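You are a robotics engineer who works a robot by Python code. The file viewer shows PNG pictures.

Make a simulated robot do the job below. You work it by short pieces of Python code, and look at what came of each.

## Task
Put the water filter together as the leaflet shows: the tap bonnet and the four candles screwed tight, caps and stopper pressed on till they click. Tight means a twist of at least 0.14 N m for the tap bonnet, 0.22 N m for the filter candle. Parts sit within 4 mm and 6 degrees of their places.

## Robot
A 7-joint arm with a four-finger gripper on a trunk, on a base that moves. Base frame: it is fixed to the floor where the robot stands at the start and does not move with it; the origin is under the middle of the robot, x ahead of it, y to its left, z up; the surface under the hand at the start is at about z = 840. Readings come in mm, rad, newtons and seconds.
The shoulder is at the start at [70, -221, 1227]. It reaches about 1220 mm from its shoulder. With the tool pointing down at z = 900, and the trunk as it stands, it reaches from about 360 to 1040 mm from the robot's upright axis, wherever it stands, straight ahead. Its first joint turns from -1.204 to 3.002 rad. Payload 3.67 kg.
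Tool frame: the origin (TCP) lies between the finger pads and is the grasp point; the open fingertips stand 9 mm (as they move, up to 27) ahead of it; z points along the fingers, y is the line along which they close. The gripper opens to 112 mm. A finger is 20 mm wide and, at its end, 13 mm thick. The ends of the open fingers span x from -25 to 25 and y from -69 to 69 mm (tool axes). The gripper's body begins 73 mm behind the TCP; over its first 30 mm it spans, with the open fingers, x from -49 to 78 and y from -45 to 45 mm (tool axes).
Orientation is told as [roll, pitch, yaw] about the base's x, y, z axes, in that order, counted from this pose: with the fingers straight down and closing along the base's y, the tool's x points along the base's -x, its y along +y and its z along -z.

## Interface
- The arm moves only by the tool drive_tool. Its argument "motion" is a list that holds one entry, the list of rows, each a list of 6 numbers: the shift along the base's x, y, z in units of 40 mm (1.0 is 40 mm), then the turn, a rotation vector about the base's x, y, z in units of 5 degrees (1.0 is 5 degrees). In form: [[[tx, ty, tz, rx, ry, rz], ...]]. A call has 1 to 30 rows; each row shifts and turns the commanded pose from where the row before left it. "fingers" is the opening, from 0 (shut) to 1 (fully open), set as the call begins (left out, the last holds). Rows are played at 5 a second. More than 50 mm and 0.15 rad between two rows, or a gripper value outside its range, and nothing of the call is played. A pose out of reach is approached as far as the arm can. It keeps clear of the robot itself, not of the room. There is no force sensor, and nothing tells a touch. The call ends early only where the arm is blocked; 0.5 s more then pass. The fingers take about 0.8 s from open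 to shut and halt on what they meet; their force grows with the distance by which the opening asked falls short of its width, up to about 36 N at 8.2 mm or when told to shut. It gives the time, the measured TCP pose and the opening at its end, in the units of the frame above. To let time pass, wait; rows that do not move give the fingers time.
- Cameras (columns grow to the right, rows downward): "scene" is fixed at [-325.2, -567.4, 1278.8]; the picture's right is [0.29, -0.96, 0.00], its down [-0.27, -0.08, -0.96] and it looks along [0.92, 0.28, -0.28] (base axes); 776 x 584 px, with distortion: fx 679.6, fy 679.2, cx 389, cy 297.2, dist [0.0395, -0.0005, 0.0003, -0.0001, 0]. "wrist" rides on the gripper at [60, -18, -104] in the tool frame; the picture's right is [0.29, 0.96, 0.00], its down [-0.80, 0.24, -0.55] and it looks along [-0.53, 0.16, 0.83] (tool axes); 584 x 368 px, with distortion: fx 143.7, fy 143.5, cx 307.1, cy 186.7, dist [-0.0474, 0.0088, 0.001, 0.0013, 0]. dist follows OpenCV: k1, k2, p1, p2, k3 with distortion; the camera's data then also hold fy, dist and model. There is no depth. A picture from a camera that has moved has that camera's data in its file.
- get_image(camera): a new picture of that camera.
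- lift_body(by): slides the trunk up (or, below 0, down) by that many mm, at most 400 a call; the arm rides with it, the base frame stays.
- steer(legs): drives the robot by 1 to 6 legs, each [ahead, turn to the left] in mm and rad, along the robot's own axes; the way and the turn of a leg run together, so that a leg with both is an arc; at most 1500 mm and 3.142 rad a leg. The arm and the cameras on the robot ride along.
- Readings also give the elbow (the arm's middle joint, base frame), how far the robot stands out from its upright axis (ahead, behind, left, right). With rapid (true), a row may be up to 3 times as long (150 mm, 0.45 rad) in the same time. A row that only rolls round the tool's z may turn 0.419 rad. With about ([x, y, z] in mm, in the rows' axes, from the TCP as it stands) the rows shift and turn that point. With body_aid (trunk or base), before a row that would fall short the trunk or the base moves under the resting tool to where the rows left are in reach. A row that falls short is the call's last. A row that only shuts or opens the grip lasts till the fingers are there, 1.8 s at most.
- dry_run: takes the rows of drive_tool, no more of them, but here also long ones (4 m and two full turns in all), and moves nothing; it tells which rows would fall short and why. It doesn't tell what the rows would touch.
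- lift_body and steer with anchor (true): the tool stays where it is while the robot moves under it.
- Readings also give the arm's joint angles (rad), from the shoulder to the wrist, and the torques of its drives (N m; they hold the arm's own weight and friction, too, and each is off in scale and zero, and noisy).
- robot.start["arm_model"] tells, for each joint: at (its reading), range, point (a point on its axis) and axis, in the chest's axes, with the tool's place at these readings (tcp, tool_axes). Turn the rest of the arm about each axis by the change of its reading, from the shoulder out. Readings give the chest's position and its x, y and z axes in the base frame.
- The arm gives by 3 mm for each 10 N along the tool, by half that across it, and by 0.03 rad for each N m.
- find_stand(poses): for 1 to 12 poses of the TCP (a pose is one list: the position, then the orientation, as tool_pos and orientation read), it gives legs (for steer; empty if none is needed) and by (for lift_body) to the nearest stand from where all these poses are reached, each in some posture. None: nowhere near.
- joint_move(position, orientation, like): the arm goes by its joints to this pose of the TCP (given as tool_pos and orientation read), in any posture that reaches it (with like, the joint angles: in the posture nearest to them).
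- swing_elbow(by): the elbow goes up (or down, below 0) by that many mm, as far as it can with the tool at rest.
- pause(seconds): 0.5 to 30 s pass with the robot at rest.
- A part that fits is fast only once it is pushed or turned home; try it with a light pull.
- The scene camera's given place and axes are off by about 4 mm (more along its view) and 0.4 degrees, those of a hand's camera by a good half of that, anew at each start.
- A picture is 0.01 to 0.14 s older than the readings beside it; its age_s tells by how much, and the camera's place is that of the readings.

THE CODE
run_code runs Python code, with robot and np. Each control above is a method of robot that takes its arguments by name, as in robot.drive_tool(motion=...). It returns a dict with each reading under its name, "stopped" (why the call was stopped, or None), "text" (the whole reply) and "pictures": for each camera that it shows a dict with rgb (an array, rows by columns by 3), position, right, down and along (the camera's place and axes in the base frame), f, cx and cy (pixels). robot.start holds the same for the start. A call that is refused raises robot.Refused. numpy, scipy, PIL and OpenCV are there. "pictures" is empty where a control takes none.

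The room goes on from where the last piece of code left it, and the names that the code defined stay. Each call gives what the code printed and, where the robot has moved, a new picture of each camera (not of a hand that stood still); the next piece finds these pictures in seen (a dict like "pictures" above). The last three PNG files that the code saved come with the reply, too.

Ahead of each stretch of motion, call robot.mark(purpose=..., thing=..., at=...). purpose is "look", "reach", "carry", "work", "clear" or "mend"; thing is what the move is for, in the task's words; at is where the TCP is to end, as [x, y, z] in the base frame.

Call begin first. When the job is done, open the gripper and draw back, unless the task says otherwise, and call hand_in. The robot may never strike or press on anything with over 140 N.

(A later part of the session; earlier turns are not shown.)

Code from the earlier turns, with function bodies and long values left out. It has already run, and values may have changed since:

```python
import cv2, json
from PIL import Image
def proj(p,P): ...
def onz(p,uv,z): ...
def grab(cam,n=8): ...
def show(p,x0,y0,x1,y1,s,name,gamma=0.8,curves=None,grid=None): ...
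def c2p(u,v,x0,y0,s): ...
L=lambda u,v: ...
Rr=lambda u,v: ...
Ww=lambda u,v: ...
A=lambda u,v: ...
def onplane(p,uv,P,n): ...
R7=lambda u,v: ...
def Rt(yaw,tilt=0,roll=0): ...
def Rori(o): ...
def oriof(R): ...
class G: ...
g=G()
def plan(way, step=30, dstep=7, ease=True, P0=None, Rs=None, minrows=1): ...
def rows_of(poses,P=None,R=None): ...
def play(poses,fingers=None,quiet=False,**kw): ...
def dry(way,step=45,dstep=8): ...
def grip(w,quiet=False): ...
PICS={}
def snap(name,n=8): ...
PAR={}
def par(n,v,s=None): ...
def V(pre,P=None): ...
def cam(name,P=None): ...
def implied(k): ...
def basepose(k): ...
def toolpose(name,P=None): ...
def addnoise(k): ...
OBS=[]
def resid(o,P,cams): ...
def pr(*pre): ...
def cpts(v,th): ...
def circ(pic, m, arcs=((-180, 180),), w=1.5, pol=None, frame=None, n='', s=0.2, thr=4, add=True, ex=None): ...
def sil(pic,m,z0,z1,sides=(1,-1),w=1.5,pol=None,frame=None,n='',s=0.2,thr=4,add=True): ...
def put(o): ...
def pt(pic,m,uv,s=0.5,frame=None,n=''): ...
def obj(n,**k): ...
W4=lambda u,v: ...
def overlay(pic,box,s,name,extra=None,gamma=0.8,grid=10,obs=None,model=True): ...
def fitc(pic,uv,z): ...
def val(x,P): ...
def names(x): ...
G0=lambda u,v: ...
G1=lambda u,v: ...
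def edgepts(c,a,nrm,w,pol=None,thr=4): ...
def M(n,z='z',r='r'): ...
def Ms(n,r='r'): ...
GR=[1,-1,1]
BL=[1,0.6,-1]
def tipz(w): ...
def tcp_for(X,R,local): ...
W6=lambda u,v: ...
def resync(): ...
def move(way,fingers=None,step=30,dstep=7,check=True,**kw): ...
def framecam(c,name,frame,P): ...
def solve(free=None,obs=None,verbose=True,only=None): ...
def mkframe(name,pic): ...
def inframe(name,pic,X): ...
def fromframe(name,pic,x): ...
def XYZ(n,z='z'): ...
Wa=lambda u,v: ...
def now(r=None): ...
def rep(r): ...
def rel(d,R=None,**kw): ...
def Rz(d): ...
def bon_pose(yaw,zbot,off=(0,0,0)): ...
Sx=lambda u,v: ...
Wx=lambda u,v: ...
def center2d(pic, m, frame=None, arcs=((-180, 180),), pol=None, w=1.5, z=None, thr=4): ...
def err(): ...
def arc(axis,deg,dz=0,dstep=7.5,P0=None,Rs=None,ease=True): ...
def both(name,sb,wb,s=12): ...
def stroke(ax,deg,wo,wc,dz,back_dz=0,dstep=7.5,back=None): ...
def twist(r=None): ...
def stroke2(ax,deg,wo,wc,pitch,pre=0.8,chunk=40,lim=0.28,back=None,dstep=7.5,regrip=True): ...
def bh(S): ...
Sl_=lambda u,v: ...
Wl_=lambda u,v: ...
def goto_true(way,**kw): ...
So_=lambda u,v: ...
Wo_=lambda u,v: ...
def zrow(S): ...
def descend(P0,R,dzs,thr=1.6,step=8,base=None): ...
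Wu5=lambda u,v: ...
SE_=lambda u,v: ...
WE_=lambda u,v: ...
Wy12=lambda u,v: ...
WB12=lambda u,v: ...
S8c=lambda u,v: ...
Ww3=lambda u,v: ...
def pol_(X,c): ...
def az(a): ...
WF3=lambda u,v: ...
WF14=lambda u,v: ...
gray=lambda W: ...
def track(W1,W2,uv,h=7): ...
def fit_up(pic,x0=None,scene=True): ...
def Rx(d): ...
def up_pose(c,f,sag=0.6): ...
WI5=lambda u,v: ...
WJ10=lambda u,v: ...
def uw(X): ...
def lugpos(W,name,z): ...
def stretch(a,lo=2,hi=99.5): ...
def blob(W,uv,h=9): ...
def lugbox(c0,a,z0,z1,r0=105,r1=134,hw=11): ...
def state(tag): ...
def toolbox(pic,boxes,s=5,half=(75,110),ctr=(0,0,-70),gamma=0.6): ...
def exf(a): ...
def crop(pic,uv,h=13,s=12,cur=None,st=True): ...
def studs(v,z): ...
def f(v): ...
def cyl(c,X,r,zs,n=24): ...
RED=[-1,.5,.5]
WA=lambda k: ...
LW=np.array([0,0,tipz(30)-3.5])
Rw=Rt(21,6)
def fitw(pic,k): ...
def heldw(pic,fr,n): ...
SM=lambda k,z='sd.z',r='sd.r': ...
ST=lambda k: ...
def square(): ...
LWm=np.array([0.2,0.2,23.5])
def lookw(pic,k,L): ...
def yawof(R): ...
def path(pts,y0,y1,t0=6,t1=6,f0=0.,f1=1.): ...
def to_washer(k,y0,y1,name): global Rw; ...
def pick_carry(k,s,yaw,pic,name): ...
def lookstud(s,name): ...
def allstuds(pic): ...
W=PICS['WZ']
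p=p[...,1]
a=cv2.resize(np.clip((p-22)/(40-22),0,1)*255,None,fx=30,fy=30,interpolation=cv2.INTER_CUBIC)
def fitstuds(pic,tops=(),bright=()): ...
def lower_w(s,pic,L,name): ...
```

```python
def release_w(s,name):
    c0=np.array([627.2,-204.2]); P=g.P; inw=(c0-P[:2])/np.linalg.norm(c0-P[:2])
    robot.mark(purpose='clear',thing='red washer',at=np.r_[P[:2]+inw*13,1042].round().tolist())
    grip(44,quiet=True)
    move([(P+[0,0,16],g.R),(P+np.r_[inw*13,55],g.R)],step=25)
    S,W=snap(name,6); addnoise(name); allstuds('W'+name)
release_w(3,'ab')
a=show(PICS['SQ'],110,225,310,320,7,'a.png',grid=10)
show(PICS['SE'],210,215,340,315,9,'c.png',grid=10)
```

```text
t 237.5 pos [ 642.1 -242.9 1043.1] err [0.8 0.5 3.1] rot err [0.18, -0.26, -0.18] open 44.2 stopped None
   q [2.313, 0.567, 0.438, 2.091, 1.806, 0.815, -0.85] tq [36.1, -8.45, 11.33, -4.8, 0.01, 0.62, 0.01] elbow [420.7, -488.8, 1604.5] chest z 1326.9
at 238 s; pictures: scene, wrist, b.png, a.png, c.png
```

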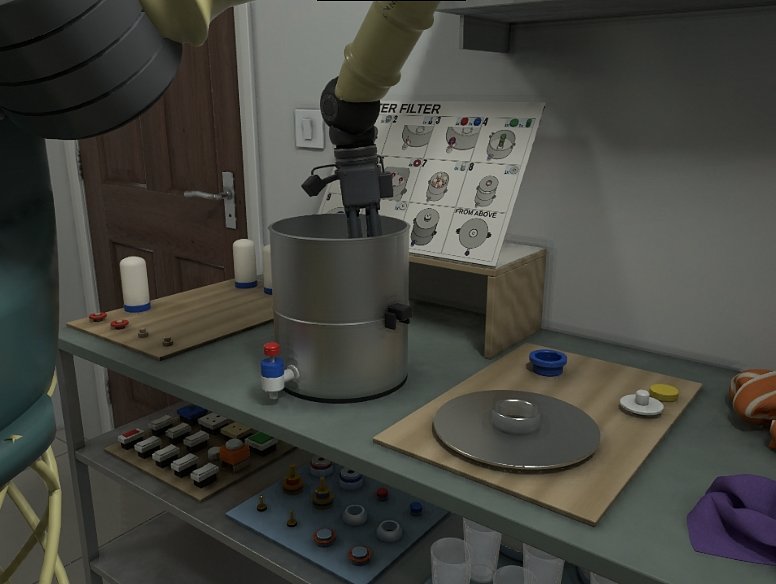

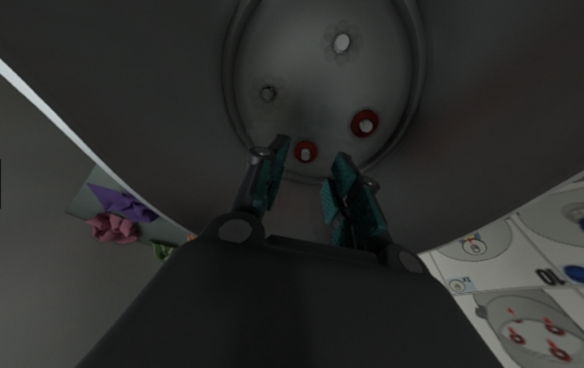

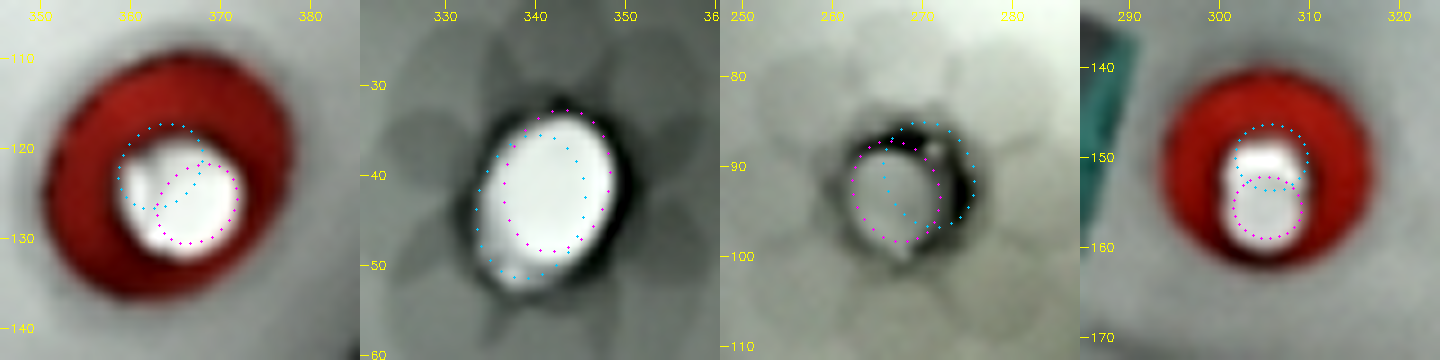

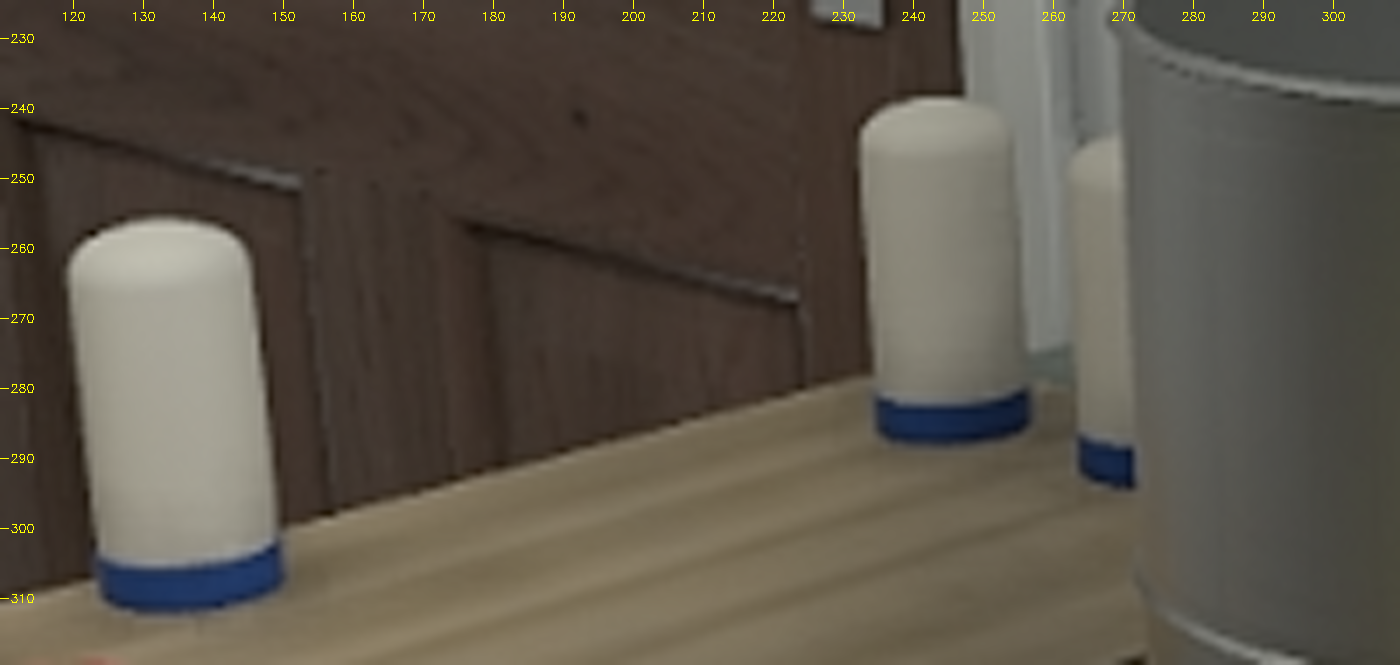

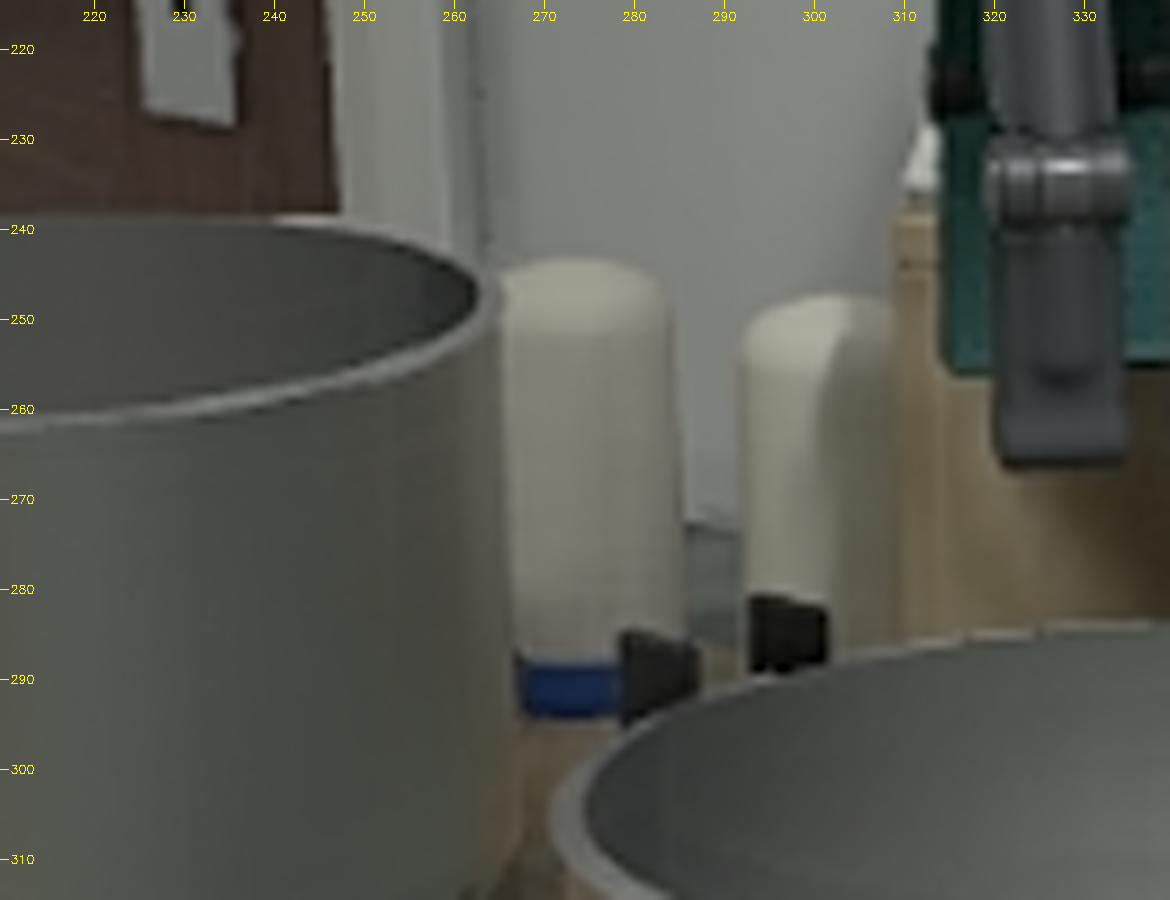

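```python
par('cn.r',23); par('cn.rb',23.3); par('cn.zr',858.5); par('cn.zt',952); par('cn.rt',15)
cS=cam('SQ')
for k,uv in enumerate([(135,312),(245.5,288),(275,294.5)]):
    X=onz(cS,[uv],846.7)[0]; d=X[:2]-cS['position'][:2]; d/=np.linalg.norm(d); X[:2]+=23*d; print(k,X); obj(f'cn{k}',x=X[0],y=X[1])
CN=lambda k:np.array([PAR[f'cn{k}.x'],PAR[f'cn{k}.y']])
X=2*CN(2)-CN(1); obj('cn3',x=X[0],y=X[1]); print(X)
def cnd(c,k):
    X=CN(k); return cyl(c,X,PAR['cn.r'],[846.7,PAR['cn.zr'],PAR['cn.zt']-8],n=40)
ims=[]
for pic in ['WY','WR','WF','WT']:
    c=cam(pic); ims.append(show(PICS[pic],0,0,584,368,1.5,None,gamma=0.7,curves=sum([cnd(c,k) for k in range(4)],[])))
Image.fromarray(np.vstack([np.hstack(ims[:2]),np.hstack(ims[2:])])).save('a.png')
show(PICS['SQ'],110,225,330,320,7,'b.png',grid=10,curves=sum([cnd(cS,k) for k in range(4)],[]))
```

```text
0 [803.8 318.  846.7]
1 [1030.6  186.7  846.7]
2 [1003.8   98.5  846.7]
[977.1  10.4]
at 238 s; pictures: a.png, b.png
```

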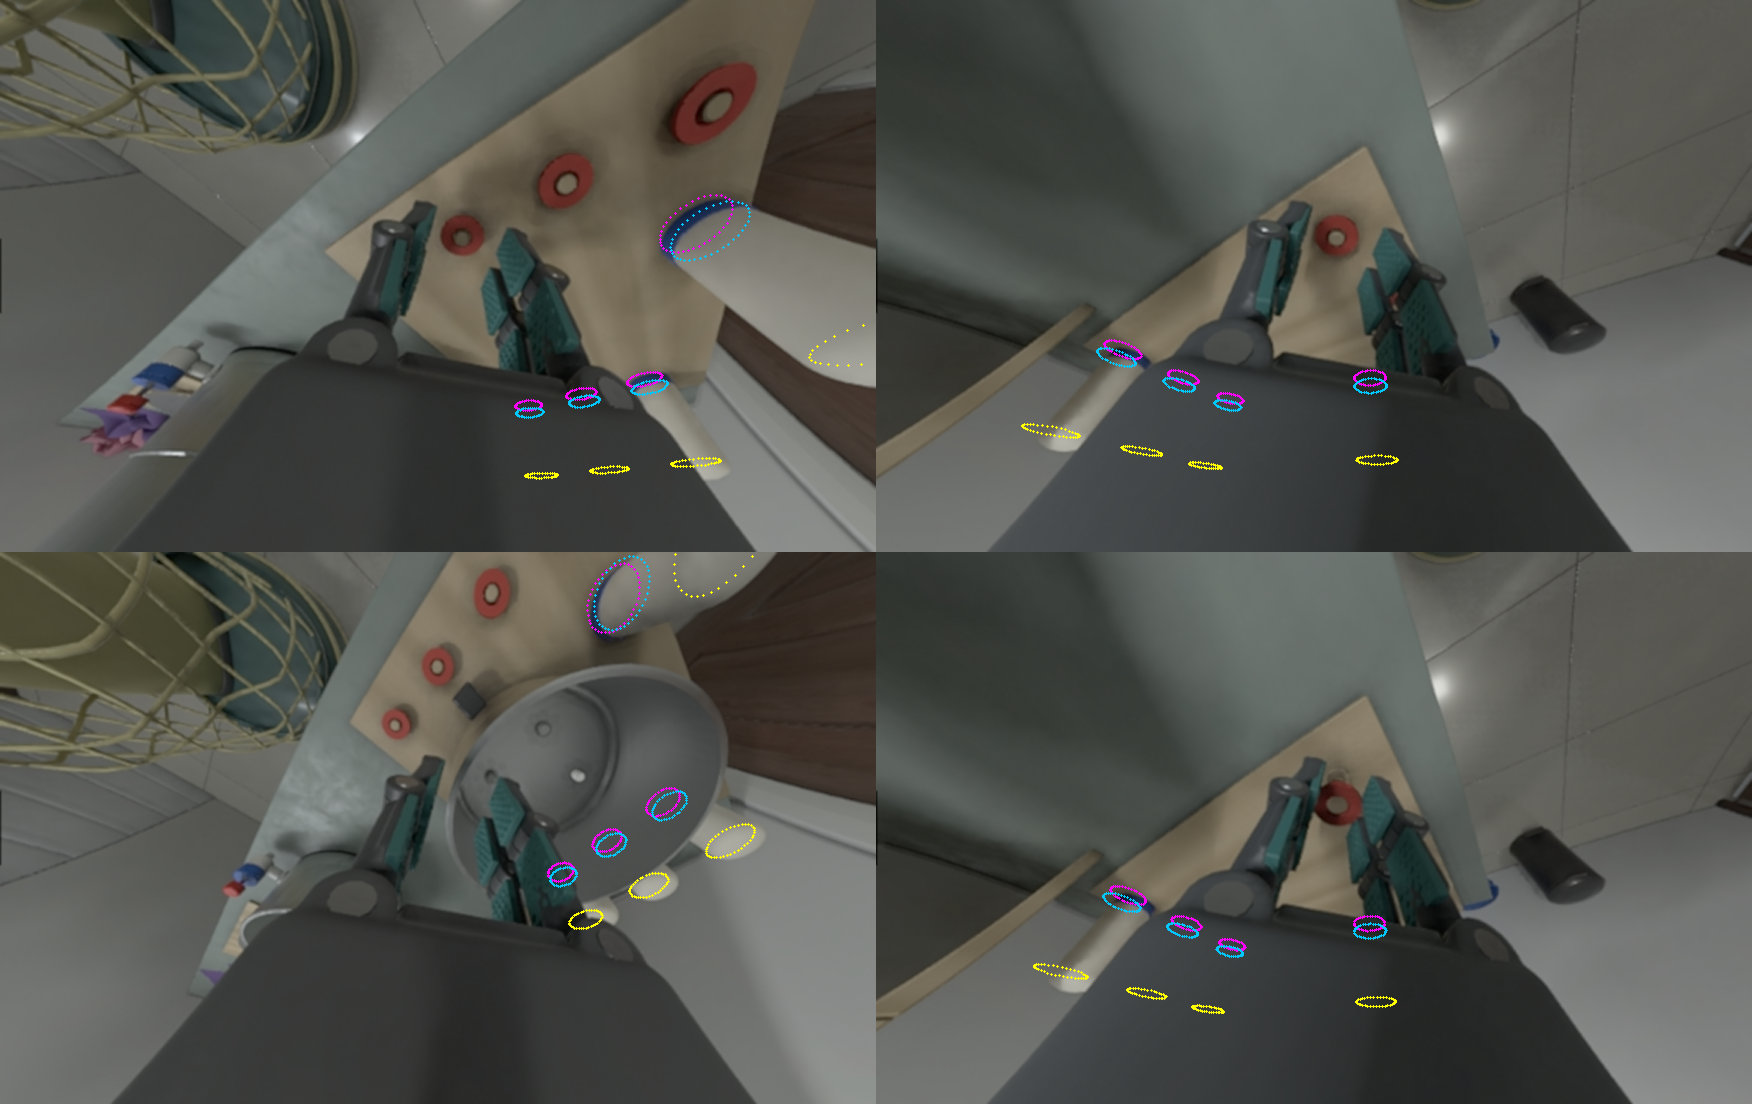

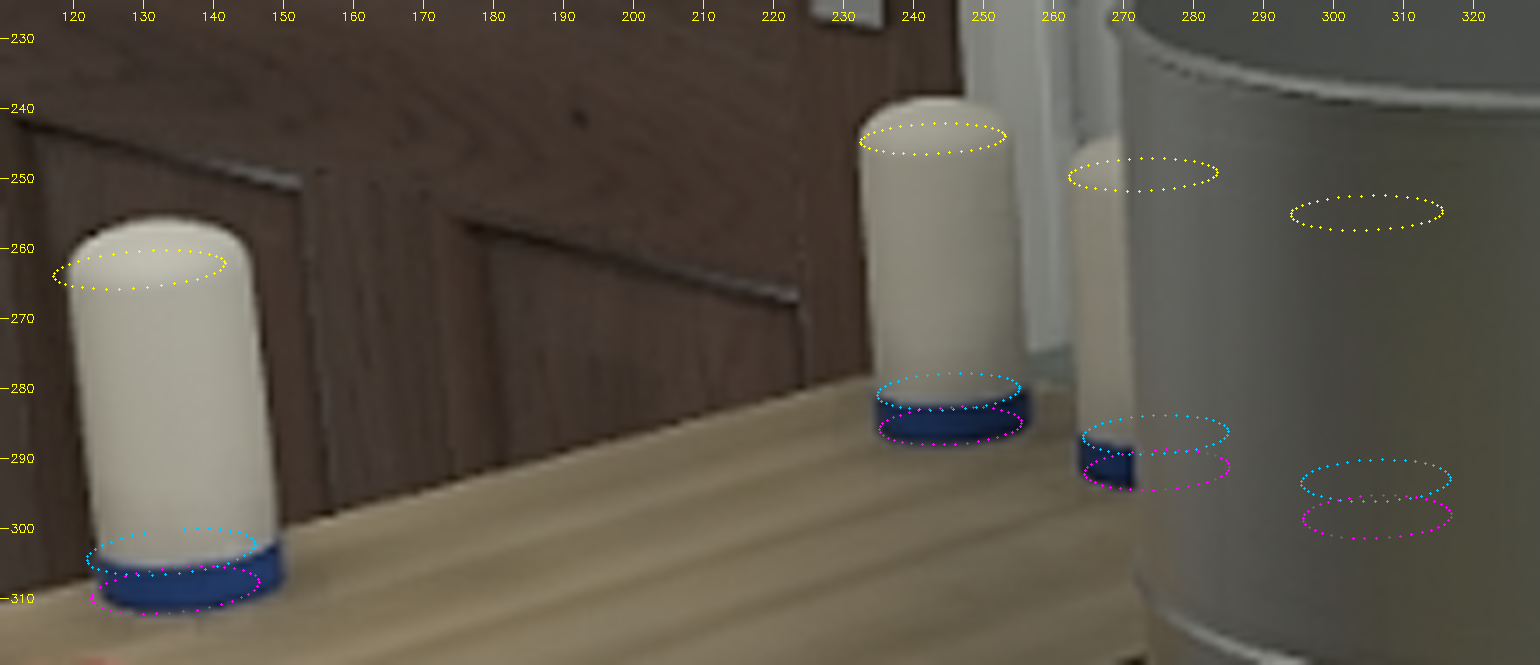

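```python
print(BL,GR)
par('cn.r',24); par('cn.rb',24.8); par('cn.zr',859.5); par('cn.zb',846.7)
obj('cn0',x=807,y=314); obj('cn1',x=1032,y=186); obj('cn3',x=974,y=17)
CM=lambda k,z,r:[f'cn{k}.x',f'cn{k}.y',z,r]
CS=lambda k:[f'cn{k}.x',f'cn{k}.y','cn.r']
BLU=[.5,.5,-1]
for it in range(4):
    w=3 if it<2 else 1.5
    for k in (0,1):
        circ('SQ',CM(k,'zb','cn.rb'),((-80,80),),pol=1,w=w,n=f'cn{k}b')
        circ('SQ',CM(k,'cn.zr','cn.r'),((-75,75),),pol=-1,w=w,n=f'cn{k}r')
        sil('SQ',CS(k),870 if k==0 else 885,940,sides=(1,-1) if k==0 else (-1,),pol=-1,w=w,n=f'cn{k}s')
    circ('SE',CM(2,'zb','cn.rb'),((-40,15),),pol=1,w=w,n='cn2b'); sil('SE',CS(2),880,940,sides=(1,),w=w,n='cn2s',thr=2); sil('SQ',CS(2),865,935,sides=(-1,),w=w,n='cn2s',thr=2)
    sil('SE',CS(3),890,940,sides=(-1,),w=w,n='cn3s',thr=2)
    circ('WY',CM(0,'zb','cn.rb'),((-80,80),),pol=1,w=w,n='cn0b'); circ('WY',CM(0,'cn.zr','cn.r'),((-75,75),),pol=-1,w=w,n='cn0r')
    sil('WY',CS(0),865,915,sides=(1,-1),w=w+1,n='cn0s',thr=2)
    for pic in ('WR','WT'):
        circ(pic,CM(3,'zb','cn.rb'),((-60,60),),pol=1,w=w+2,n='cn3b',thr=2); sil(pic,CS(3),865,940,sides=(1,),w=w+3*(it<2),pol=-1,n='cn3s',thr=2)
    sil('WY',CS(1),870,940,sides=(-1,),w=w+1,n='cn1s',thr=2)
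    solve(free=[n for n in PAR if n.startswith('cn')],obs=[o for o in OBS if o['n'].startswith('cn')],verbose=it==3)
pr('cn')
overlay('SQ',(110,225,330,320),7,'b.png',obs=[o for o in OBS if o['n'].startswith('cn')],extra=sum([cnd(cS,k) for k in range(4)],[]))
ims=[overlay(pic,box,4,None,gamma=0.7,obs=[o for o in OBS if o['n'].startswith('cn')],extra=sum([cnd(cam(pic),k) for k in range(4)],[])) for pic,box in [('WY',(404,110,584,330)),('WR',(40,110,220,330))]]
Image.fromarray(np.hstack(ims)).save('a.png')
```

```text
[1, 0.6, -1] [1, -1, 1]
SQ:cn0b 0.55; SQ:cn0r 0.13; SQ:cn0s 0.23; SQ:cn1b 0.39; SQ:cn1r 0.14; SQ:cn1s 0.27; SE:cn2b 0.18; SE:cn2s 0.20; SQ:cn2s 0.84; SE:cn3s 1.05; WY:cn0b 0.31; WY:cn0r 0.37; WY:cn0s 0.20; WR:cn3b 0.17; WR:cn3s 0.09; WT:cn3b 0.11; WT:cn3s 0.63; WY:cn1s 0.27
cn.r=25.18±0.08  cn.rb=26.76±0.18  cn.zr=858.63±0.14  cn.zt=952.00±300.00  cn.rt=15.00±300.00  cn0.x=813.44±0.21  cn0.y=318.68±0.10  cn1.x=1037.69±0.41  cn1.y=189.61±0.18  cn2.x=1008.60±0.55  cn2.y=100.52±0.34  cn3.x=995.04±0.33  cn3.y=22.66±0.15  cn.zb=846.70±300.00
at 238 s; pictures: b.png, a.png
```

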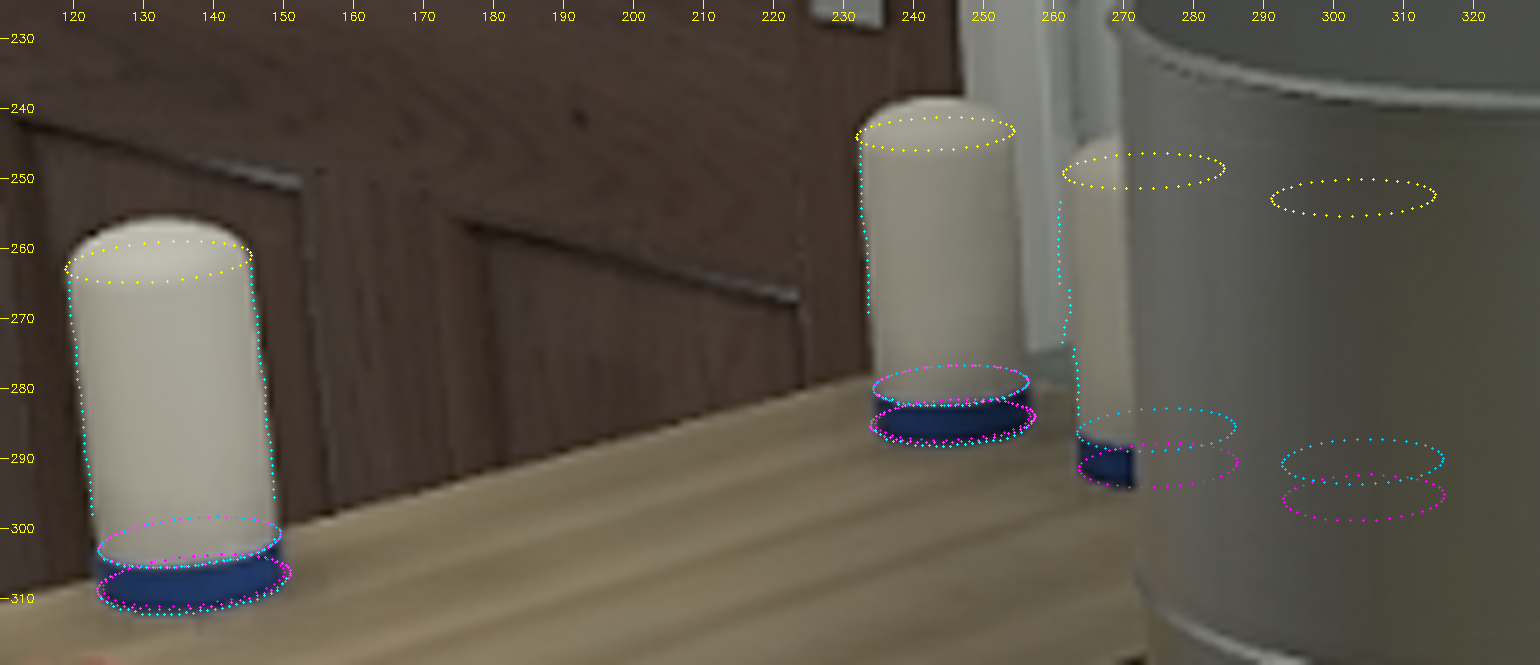

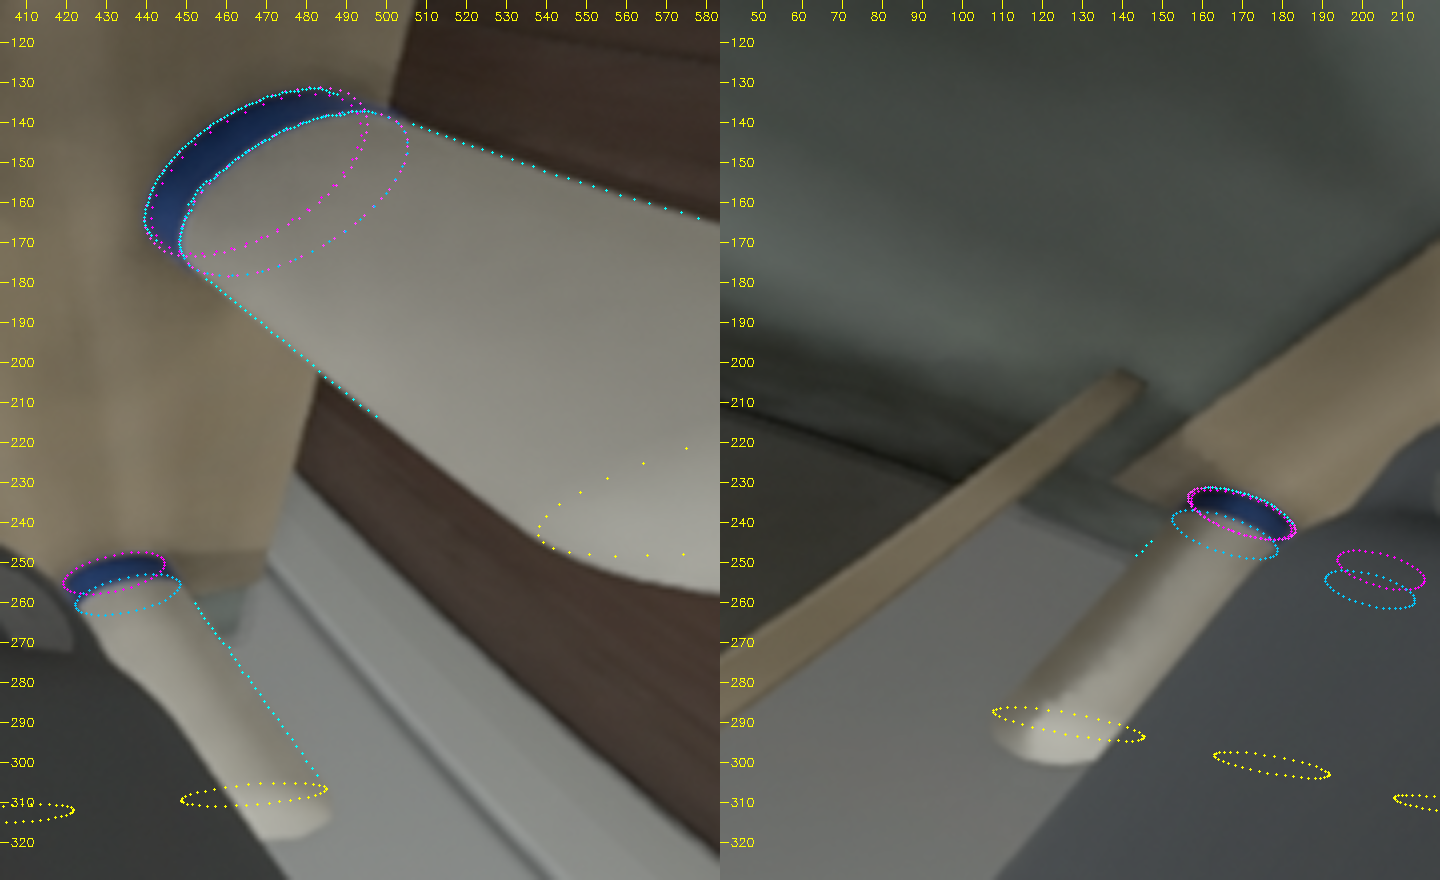

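```python
fitstuds('Wab',tops=(1,2),bright=(0,3))
OBS[:]=[o for o in OBS if not o['n'].startswith('cn')]
for it in range(2):
    for k in (2,3):
        circ('WY',[f'w{k}.x',f'w{k}.y','w.zt','w.r'],((110,250),),pol=RED,w=2.5,n=f'w{k}t',thr=2)
        circ('WY',[f'w{k}.x',f'w{k}.y','w.zb','w.r'],((-70,70),),pol=RED,w=2.5,n=f'w{k}b',thr=2)
    solve(verbose=False)
print(WA(2),WA(3))
to_washer(2,-68.7,-125,'ac')
```

```text
Wab:sd1 0.49; Wab:sd2 0.28; Wab:sd0t 0.07; Wab:sd3t 0.18
sd.z=970.10±0.89  sd.r=4.93±0.04  sd.ro=5.64±0.09  sd.zf=954.08±1.13  sd0.x=679.80±0.46  sd0.y=-183.62±0.30  sd1.x=606.12±0.24  sd1.y=-151.68±0.44  sd2.x=574.39±0.30  sd2.y=-225.01±0.22  sd3.x=647.74±0.33  sd3.y=-257.12±0.31
nabp0=-0.28±0.25  nabp1=0.54±0.31  nabp2=-0.90±0.30
[[ 679.7 -183.6  970.1]
 [ 606.3 -151.6  970.1]
 [ 574.3 -225.1  970.1]
 [ 647.8 -257.1  970.1]]
[697.8 272.7 856.3] [723.5 342.4 856.3]
t 241.8 pos [699.6 274.9 901.4] err [1.2 0.7 2.8] rot err [-0.28, -0.29, -0.04] open 44.2 stopped None
   q [1.773, -0.253, 0.817, 1.269, 2.126, 1.007, 0.284] tq [44.9, 4.39, 12.69, -6.14, 0.03, 0.47, 0.05] elbow [565.9, -64.1, 1405.8] chest z 1328.5
Wa:bon.rh 0.11; Wac:w2t 0.12; Wac:w2b 0.23; Wac:w2p 0.53
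washer in tool [ 1.8 -0.8 44.9] [697.7 272.7 856.3]
at 242 s; pictures: scene, wrist, a.png
```

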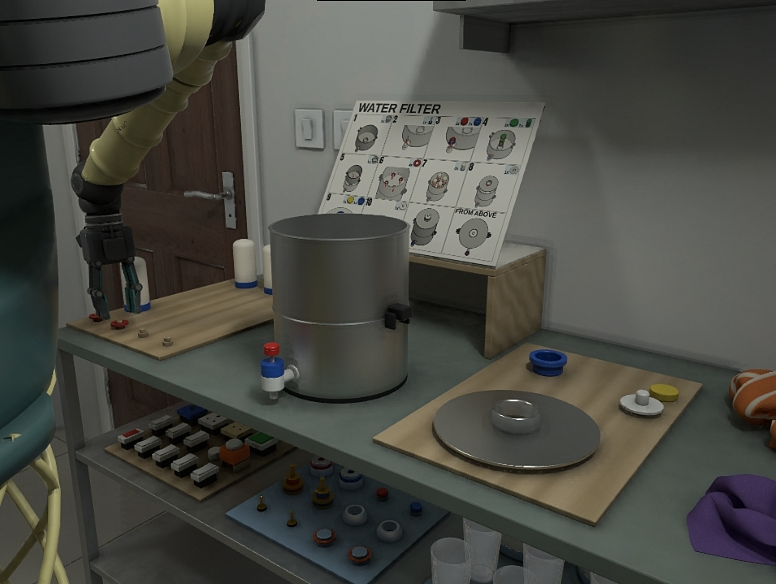

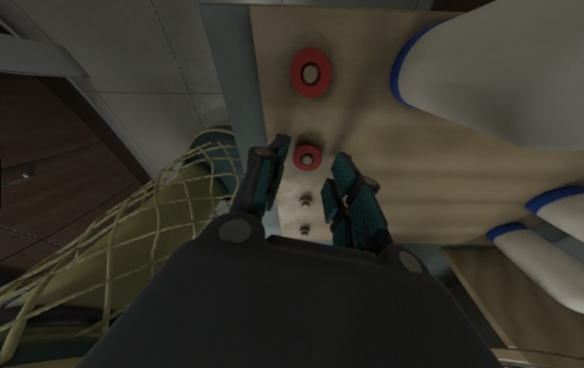

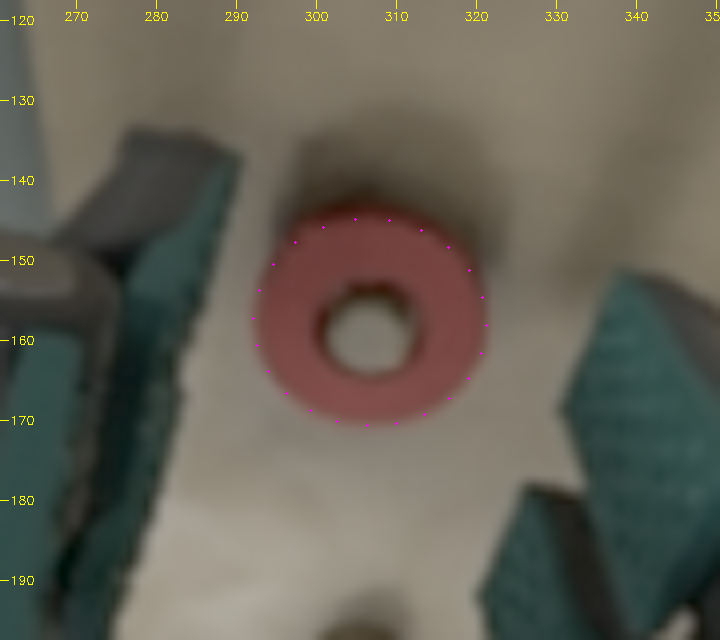

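```python
def pick_carry(k,s,y0,y1,pic,name):
    global Rw
    T,R=toolpose(pic); Pw=tcp_for(WA(k),Rw,LW); rel(Pw-T,step=14,quiet=True)
    r=grip(26.5,quiet=True); print('grip',r['opening'])
    if not 27.3<r['opening']<31: raise RuntimeError('grip')
    Rw=Rt(y1,6); tg=square()[s]; Pp=tcp_for(tg,Rw,LW)
    robot.mark(purpose='carry',thing='red washer',at=(Pp-[0,0,6]).round().tolist())
    P=now()[0]; c=np.array([627.4,-204.]); Pi=Pp[:2]*0.85+c*0.15
    pts=[P+[0,0,22],P+[-10,-30,105],[650,40,1125],[630,-70,1150],np.r_[Pi[0]+5,Pi[1]+25,1145],np.r_[Pi,1100],Pp+[0,0,40],Pp+[0,0,7]]
    goto_true(path(pts,y0,y1,f0=0.1,f1=0.78),step=38)
    lookstud(s,name); allstuds('W'+name)
pick_carry(2,2,-125,-158.7,'Wac','ad')
```

```text
grip 29.3
t 248.2 pos [ 576.5 -225.9  999.9] err [ 0.9 -0.8  2.4] rot err [-0.06, -0.23, 0.07] open 29.3 stopped None
   q [2.262, 0.562, 0.415, 2.159, 1.885, 0.768, 0.7] tq [35.07, -7.16, 10.66, -1.68, -0.08, 0.49, 0.14] elbow [434.0, -486.1, 1585.2] chest z 1326.3
outer fit [ 9.  -4.1 22.6] 9.787967465289958
washer [ 574.6 -226.9  976.5] stud [ 574.5 -225.   970.1]
at 248 s; pictures: scene, wrist, a.png, b.png
```

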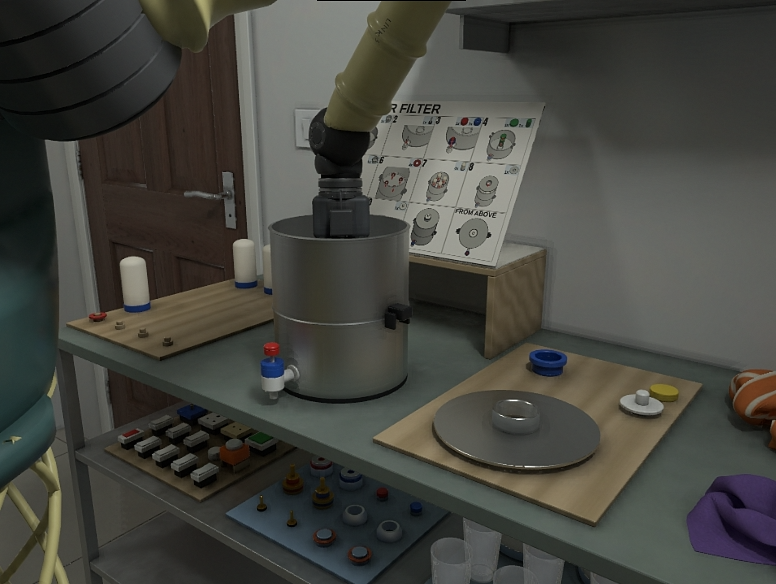

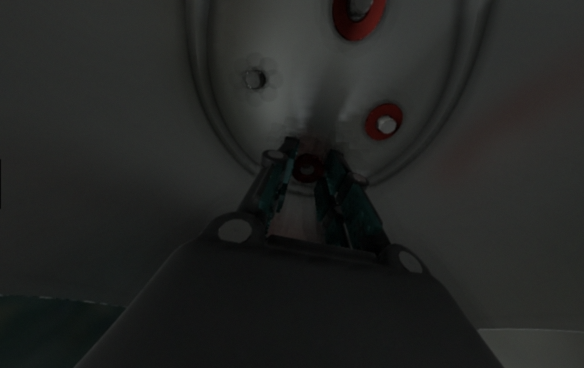

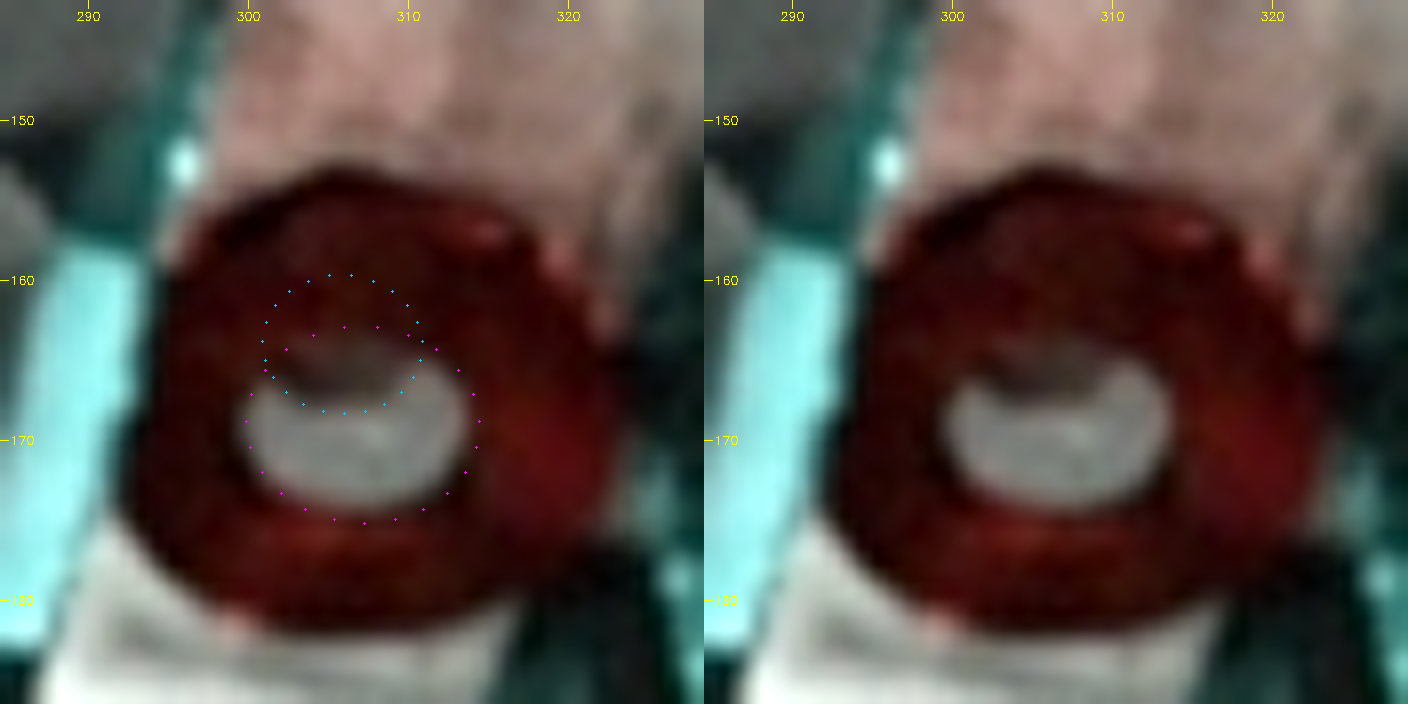

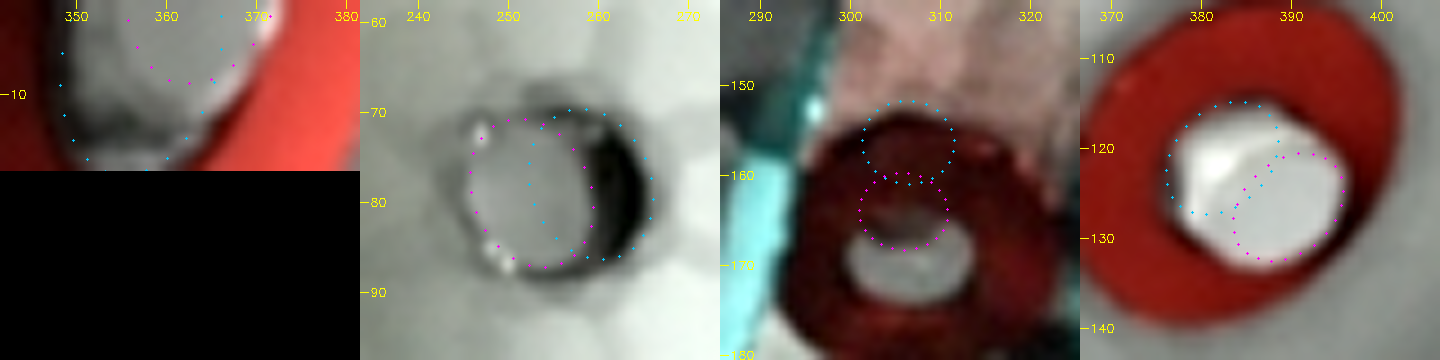

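```python
fitstuds('Wad',tops=(1,),bright=(3,))
lower_w(2,'Wad',np.array([-0.2,0.1,23.3]),'ae')
```

```text
Wad:sd1 0.51; Wad:sd3t 0.10
sd.z=970.24±0.80  sd.r=4.92±0.04  sd.ro=5.59±0.09  sd.zf=953.98±1.03  sd0.x=679.67±0.40  sd0.y=-183.65±0.26  sd1.x=606.14±0.21  sd1.y=-151.79±0.38  sd2.x=574.50±0.29  sd2.y=-225.01±0.21  sd3.x=647.74±0.28  sd3.y=-256.98±0.30
nadp0=0.18±0.29  nadp1=-0.03±0.28  nadp2=-0.02±0.28
[[ 679.6 -183.6  970.2]
 [ 606.3 -151.8  970.2]
 [ 574.4 -225.1  970.2]
 [ 647.8 -256.9  970.2]]
washer [ 574.4 -227.   976.7] shift [ 0.1  1.9 -6.5]
-3.495579605703142 pos [ 577.4 -223.3  995.7] err [ 1.7 -0.2  1.6] give -0.8 rot [-0.0, -0.13, 0.07] tq [35.63, -7.6, 10.89, -1.86, -0.05, 0.63, 0.08] 29.3 None
left [-0.6 -0.7 -2.3]
-12.495579605703142 pos [ 576.9 -222.7  987.3] err [1.5 1.  2.3] give 0.7 rot [0.01, -0.26, 0.02] tq [34.16, -7.15, 10.79, -2.46, 0.01, 0.4, 0.05] 28.9 None
washer [ 574.6 -223.7  964.1] stud [ 574.5 -225.   970.2]
at 250 s; pictures: scene, wrist, a.png
```

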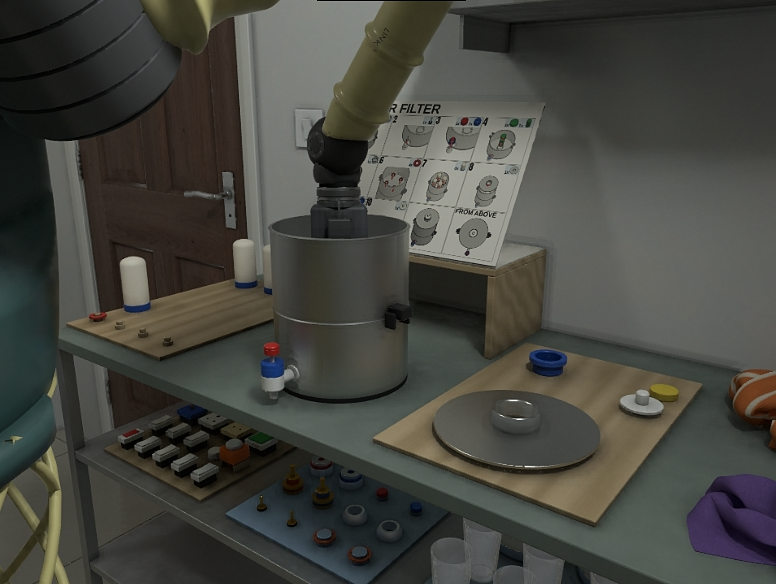

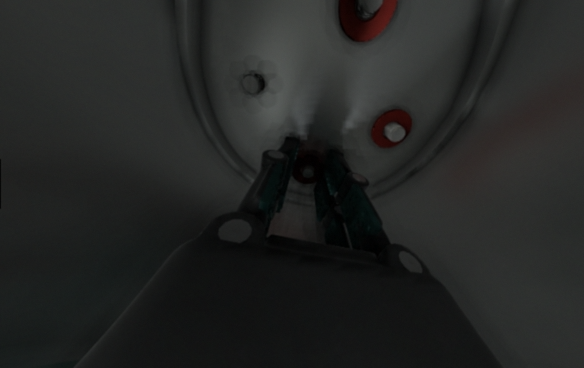

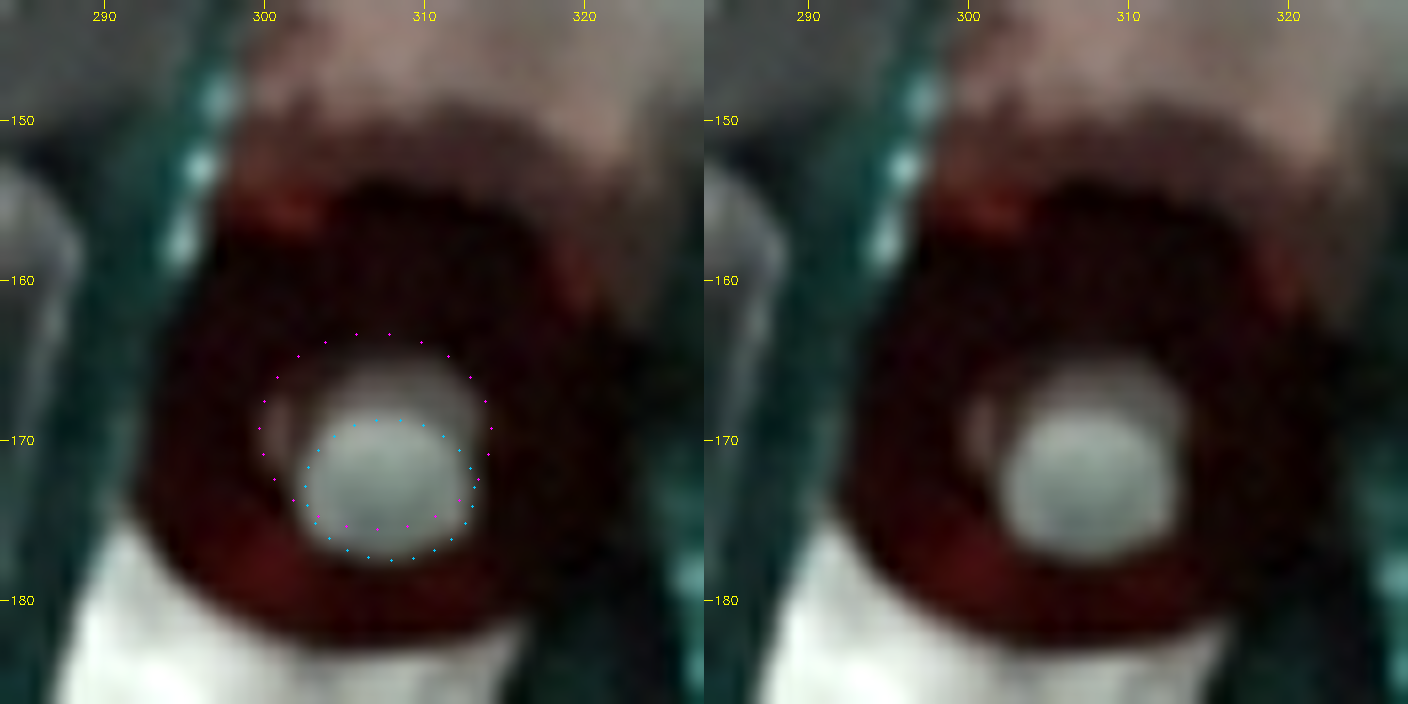

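```python
release_w(2,'af')
for it in range(2):
    circ('Wac',['w3.x','w3.y','w.zt','w.r'],((110,250),),pol=RED,w=2.5,n='w3t',thr=2)
    circ('Wac',['w3.x','w3.y','w.zb','w.r'],((-70,70),),pol=RED,w=2.5,n='w3b',thr=2)
    solve(verbose=False)
print(WA(3))
Rw=Rt(-248.7,6); Pw=tcp_for(WA(3),Rw,LW)
dry(path([[600,-210,1125],[645,-120,1150],[655,0,1135],Pw+[-8,-45,130],Pw+[0,-4,55],Pw],-158.7,-248.7,f1=0.9))
```

```text
t 251.2 pos [ 589.2 -217.9 1042.5] err [1.7 1.2 2.5] rot err [-0.02, -0.26, -0.02] open 44.3 stopped None
   q [2.316, 0.578, 0.457, 2.147, 1.962, 0.84, 0.651] tq [33.52, -9.29, 11.9, -3.58, 0.2, 0.64, -0.11] elbow [418.0, -493.4, 1608.1] chest z 1326.2
[723.3 342.2 856.4]
every row is in reach
at 251 s; pictures: scene, wrist, b.png
```

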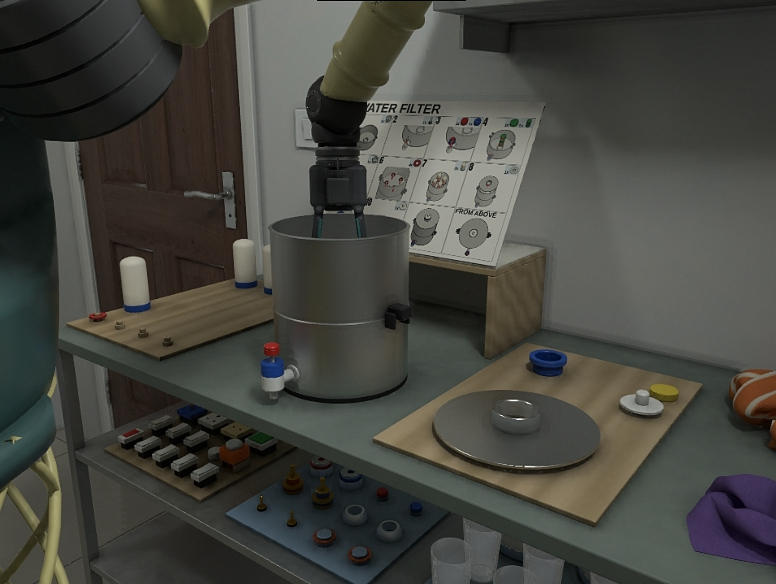

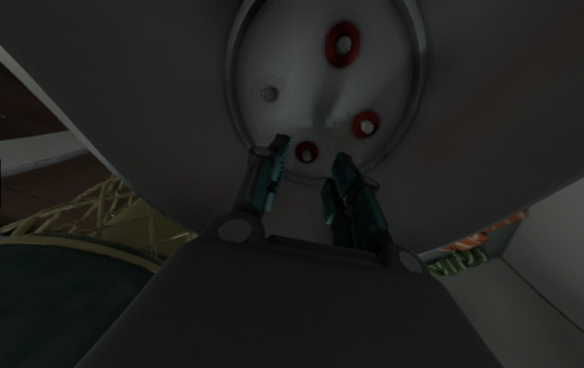

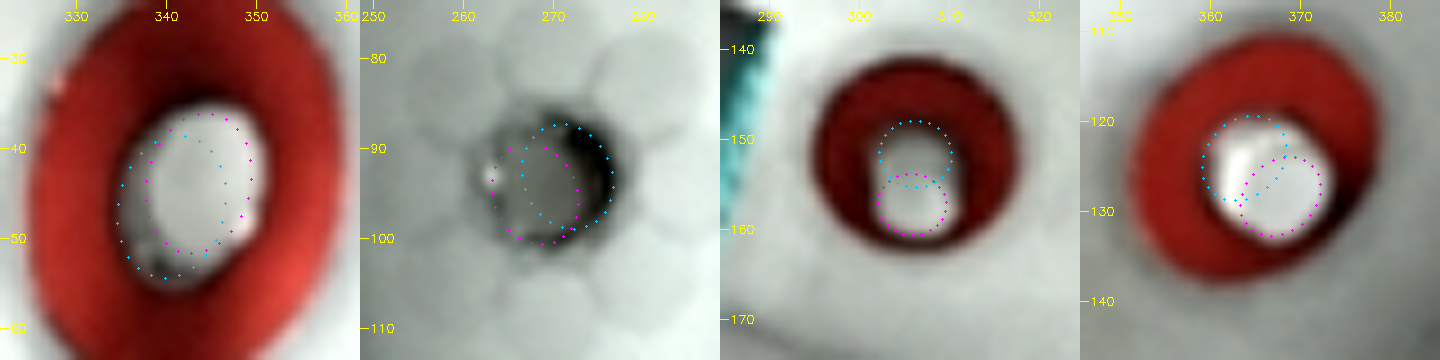

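```python
to_washer(3,-158.7,-248.7,'ag')
```

```text
t 255.8 pos [723.7 339.4 902. ] err [1.2 0.7 2.7] rot err [-0.07, 0.41, -0.17] open 44.3 stopped None
   q [1.728, -0.286, 0.84, 1.148, 2.206, 0.892, 2.347] tq [45.73, 4.77, 12.28, -5.75, 0.08, 0.27, -0.09] elbow [557.7, -48.2, 1381.3] chest z 1328.8
Wa:bon.rh 0.11; Wag:w3t 0.15; Wag:w3b 0.21; Wag:w3p 0.55
washer in tool [ 1.1 -0.8 45.4] [723.1 342.4 856.5]
at 256 s; pictures: scene, wrist, a.png
```

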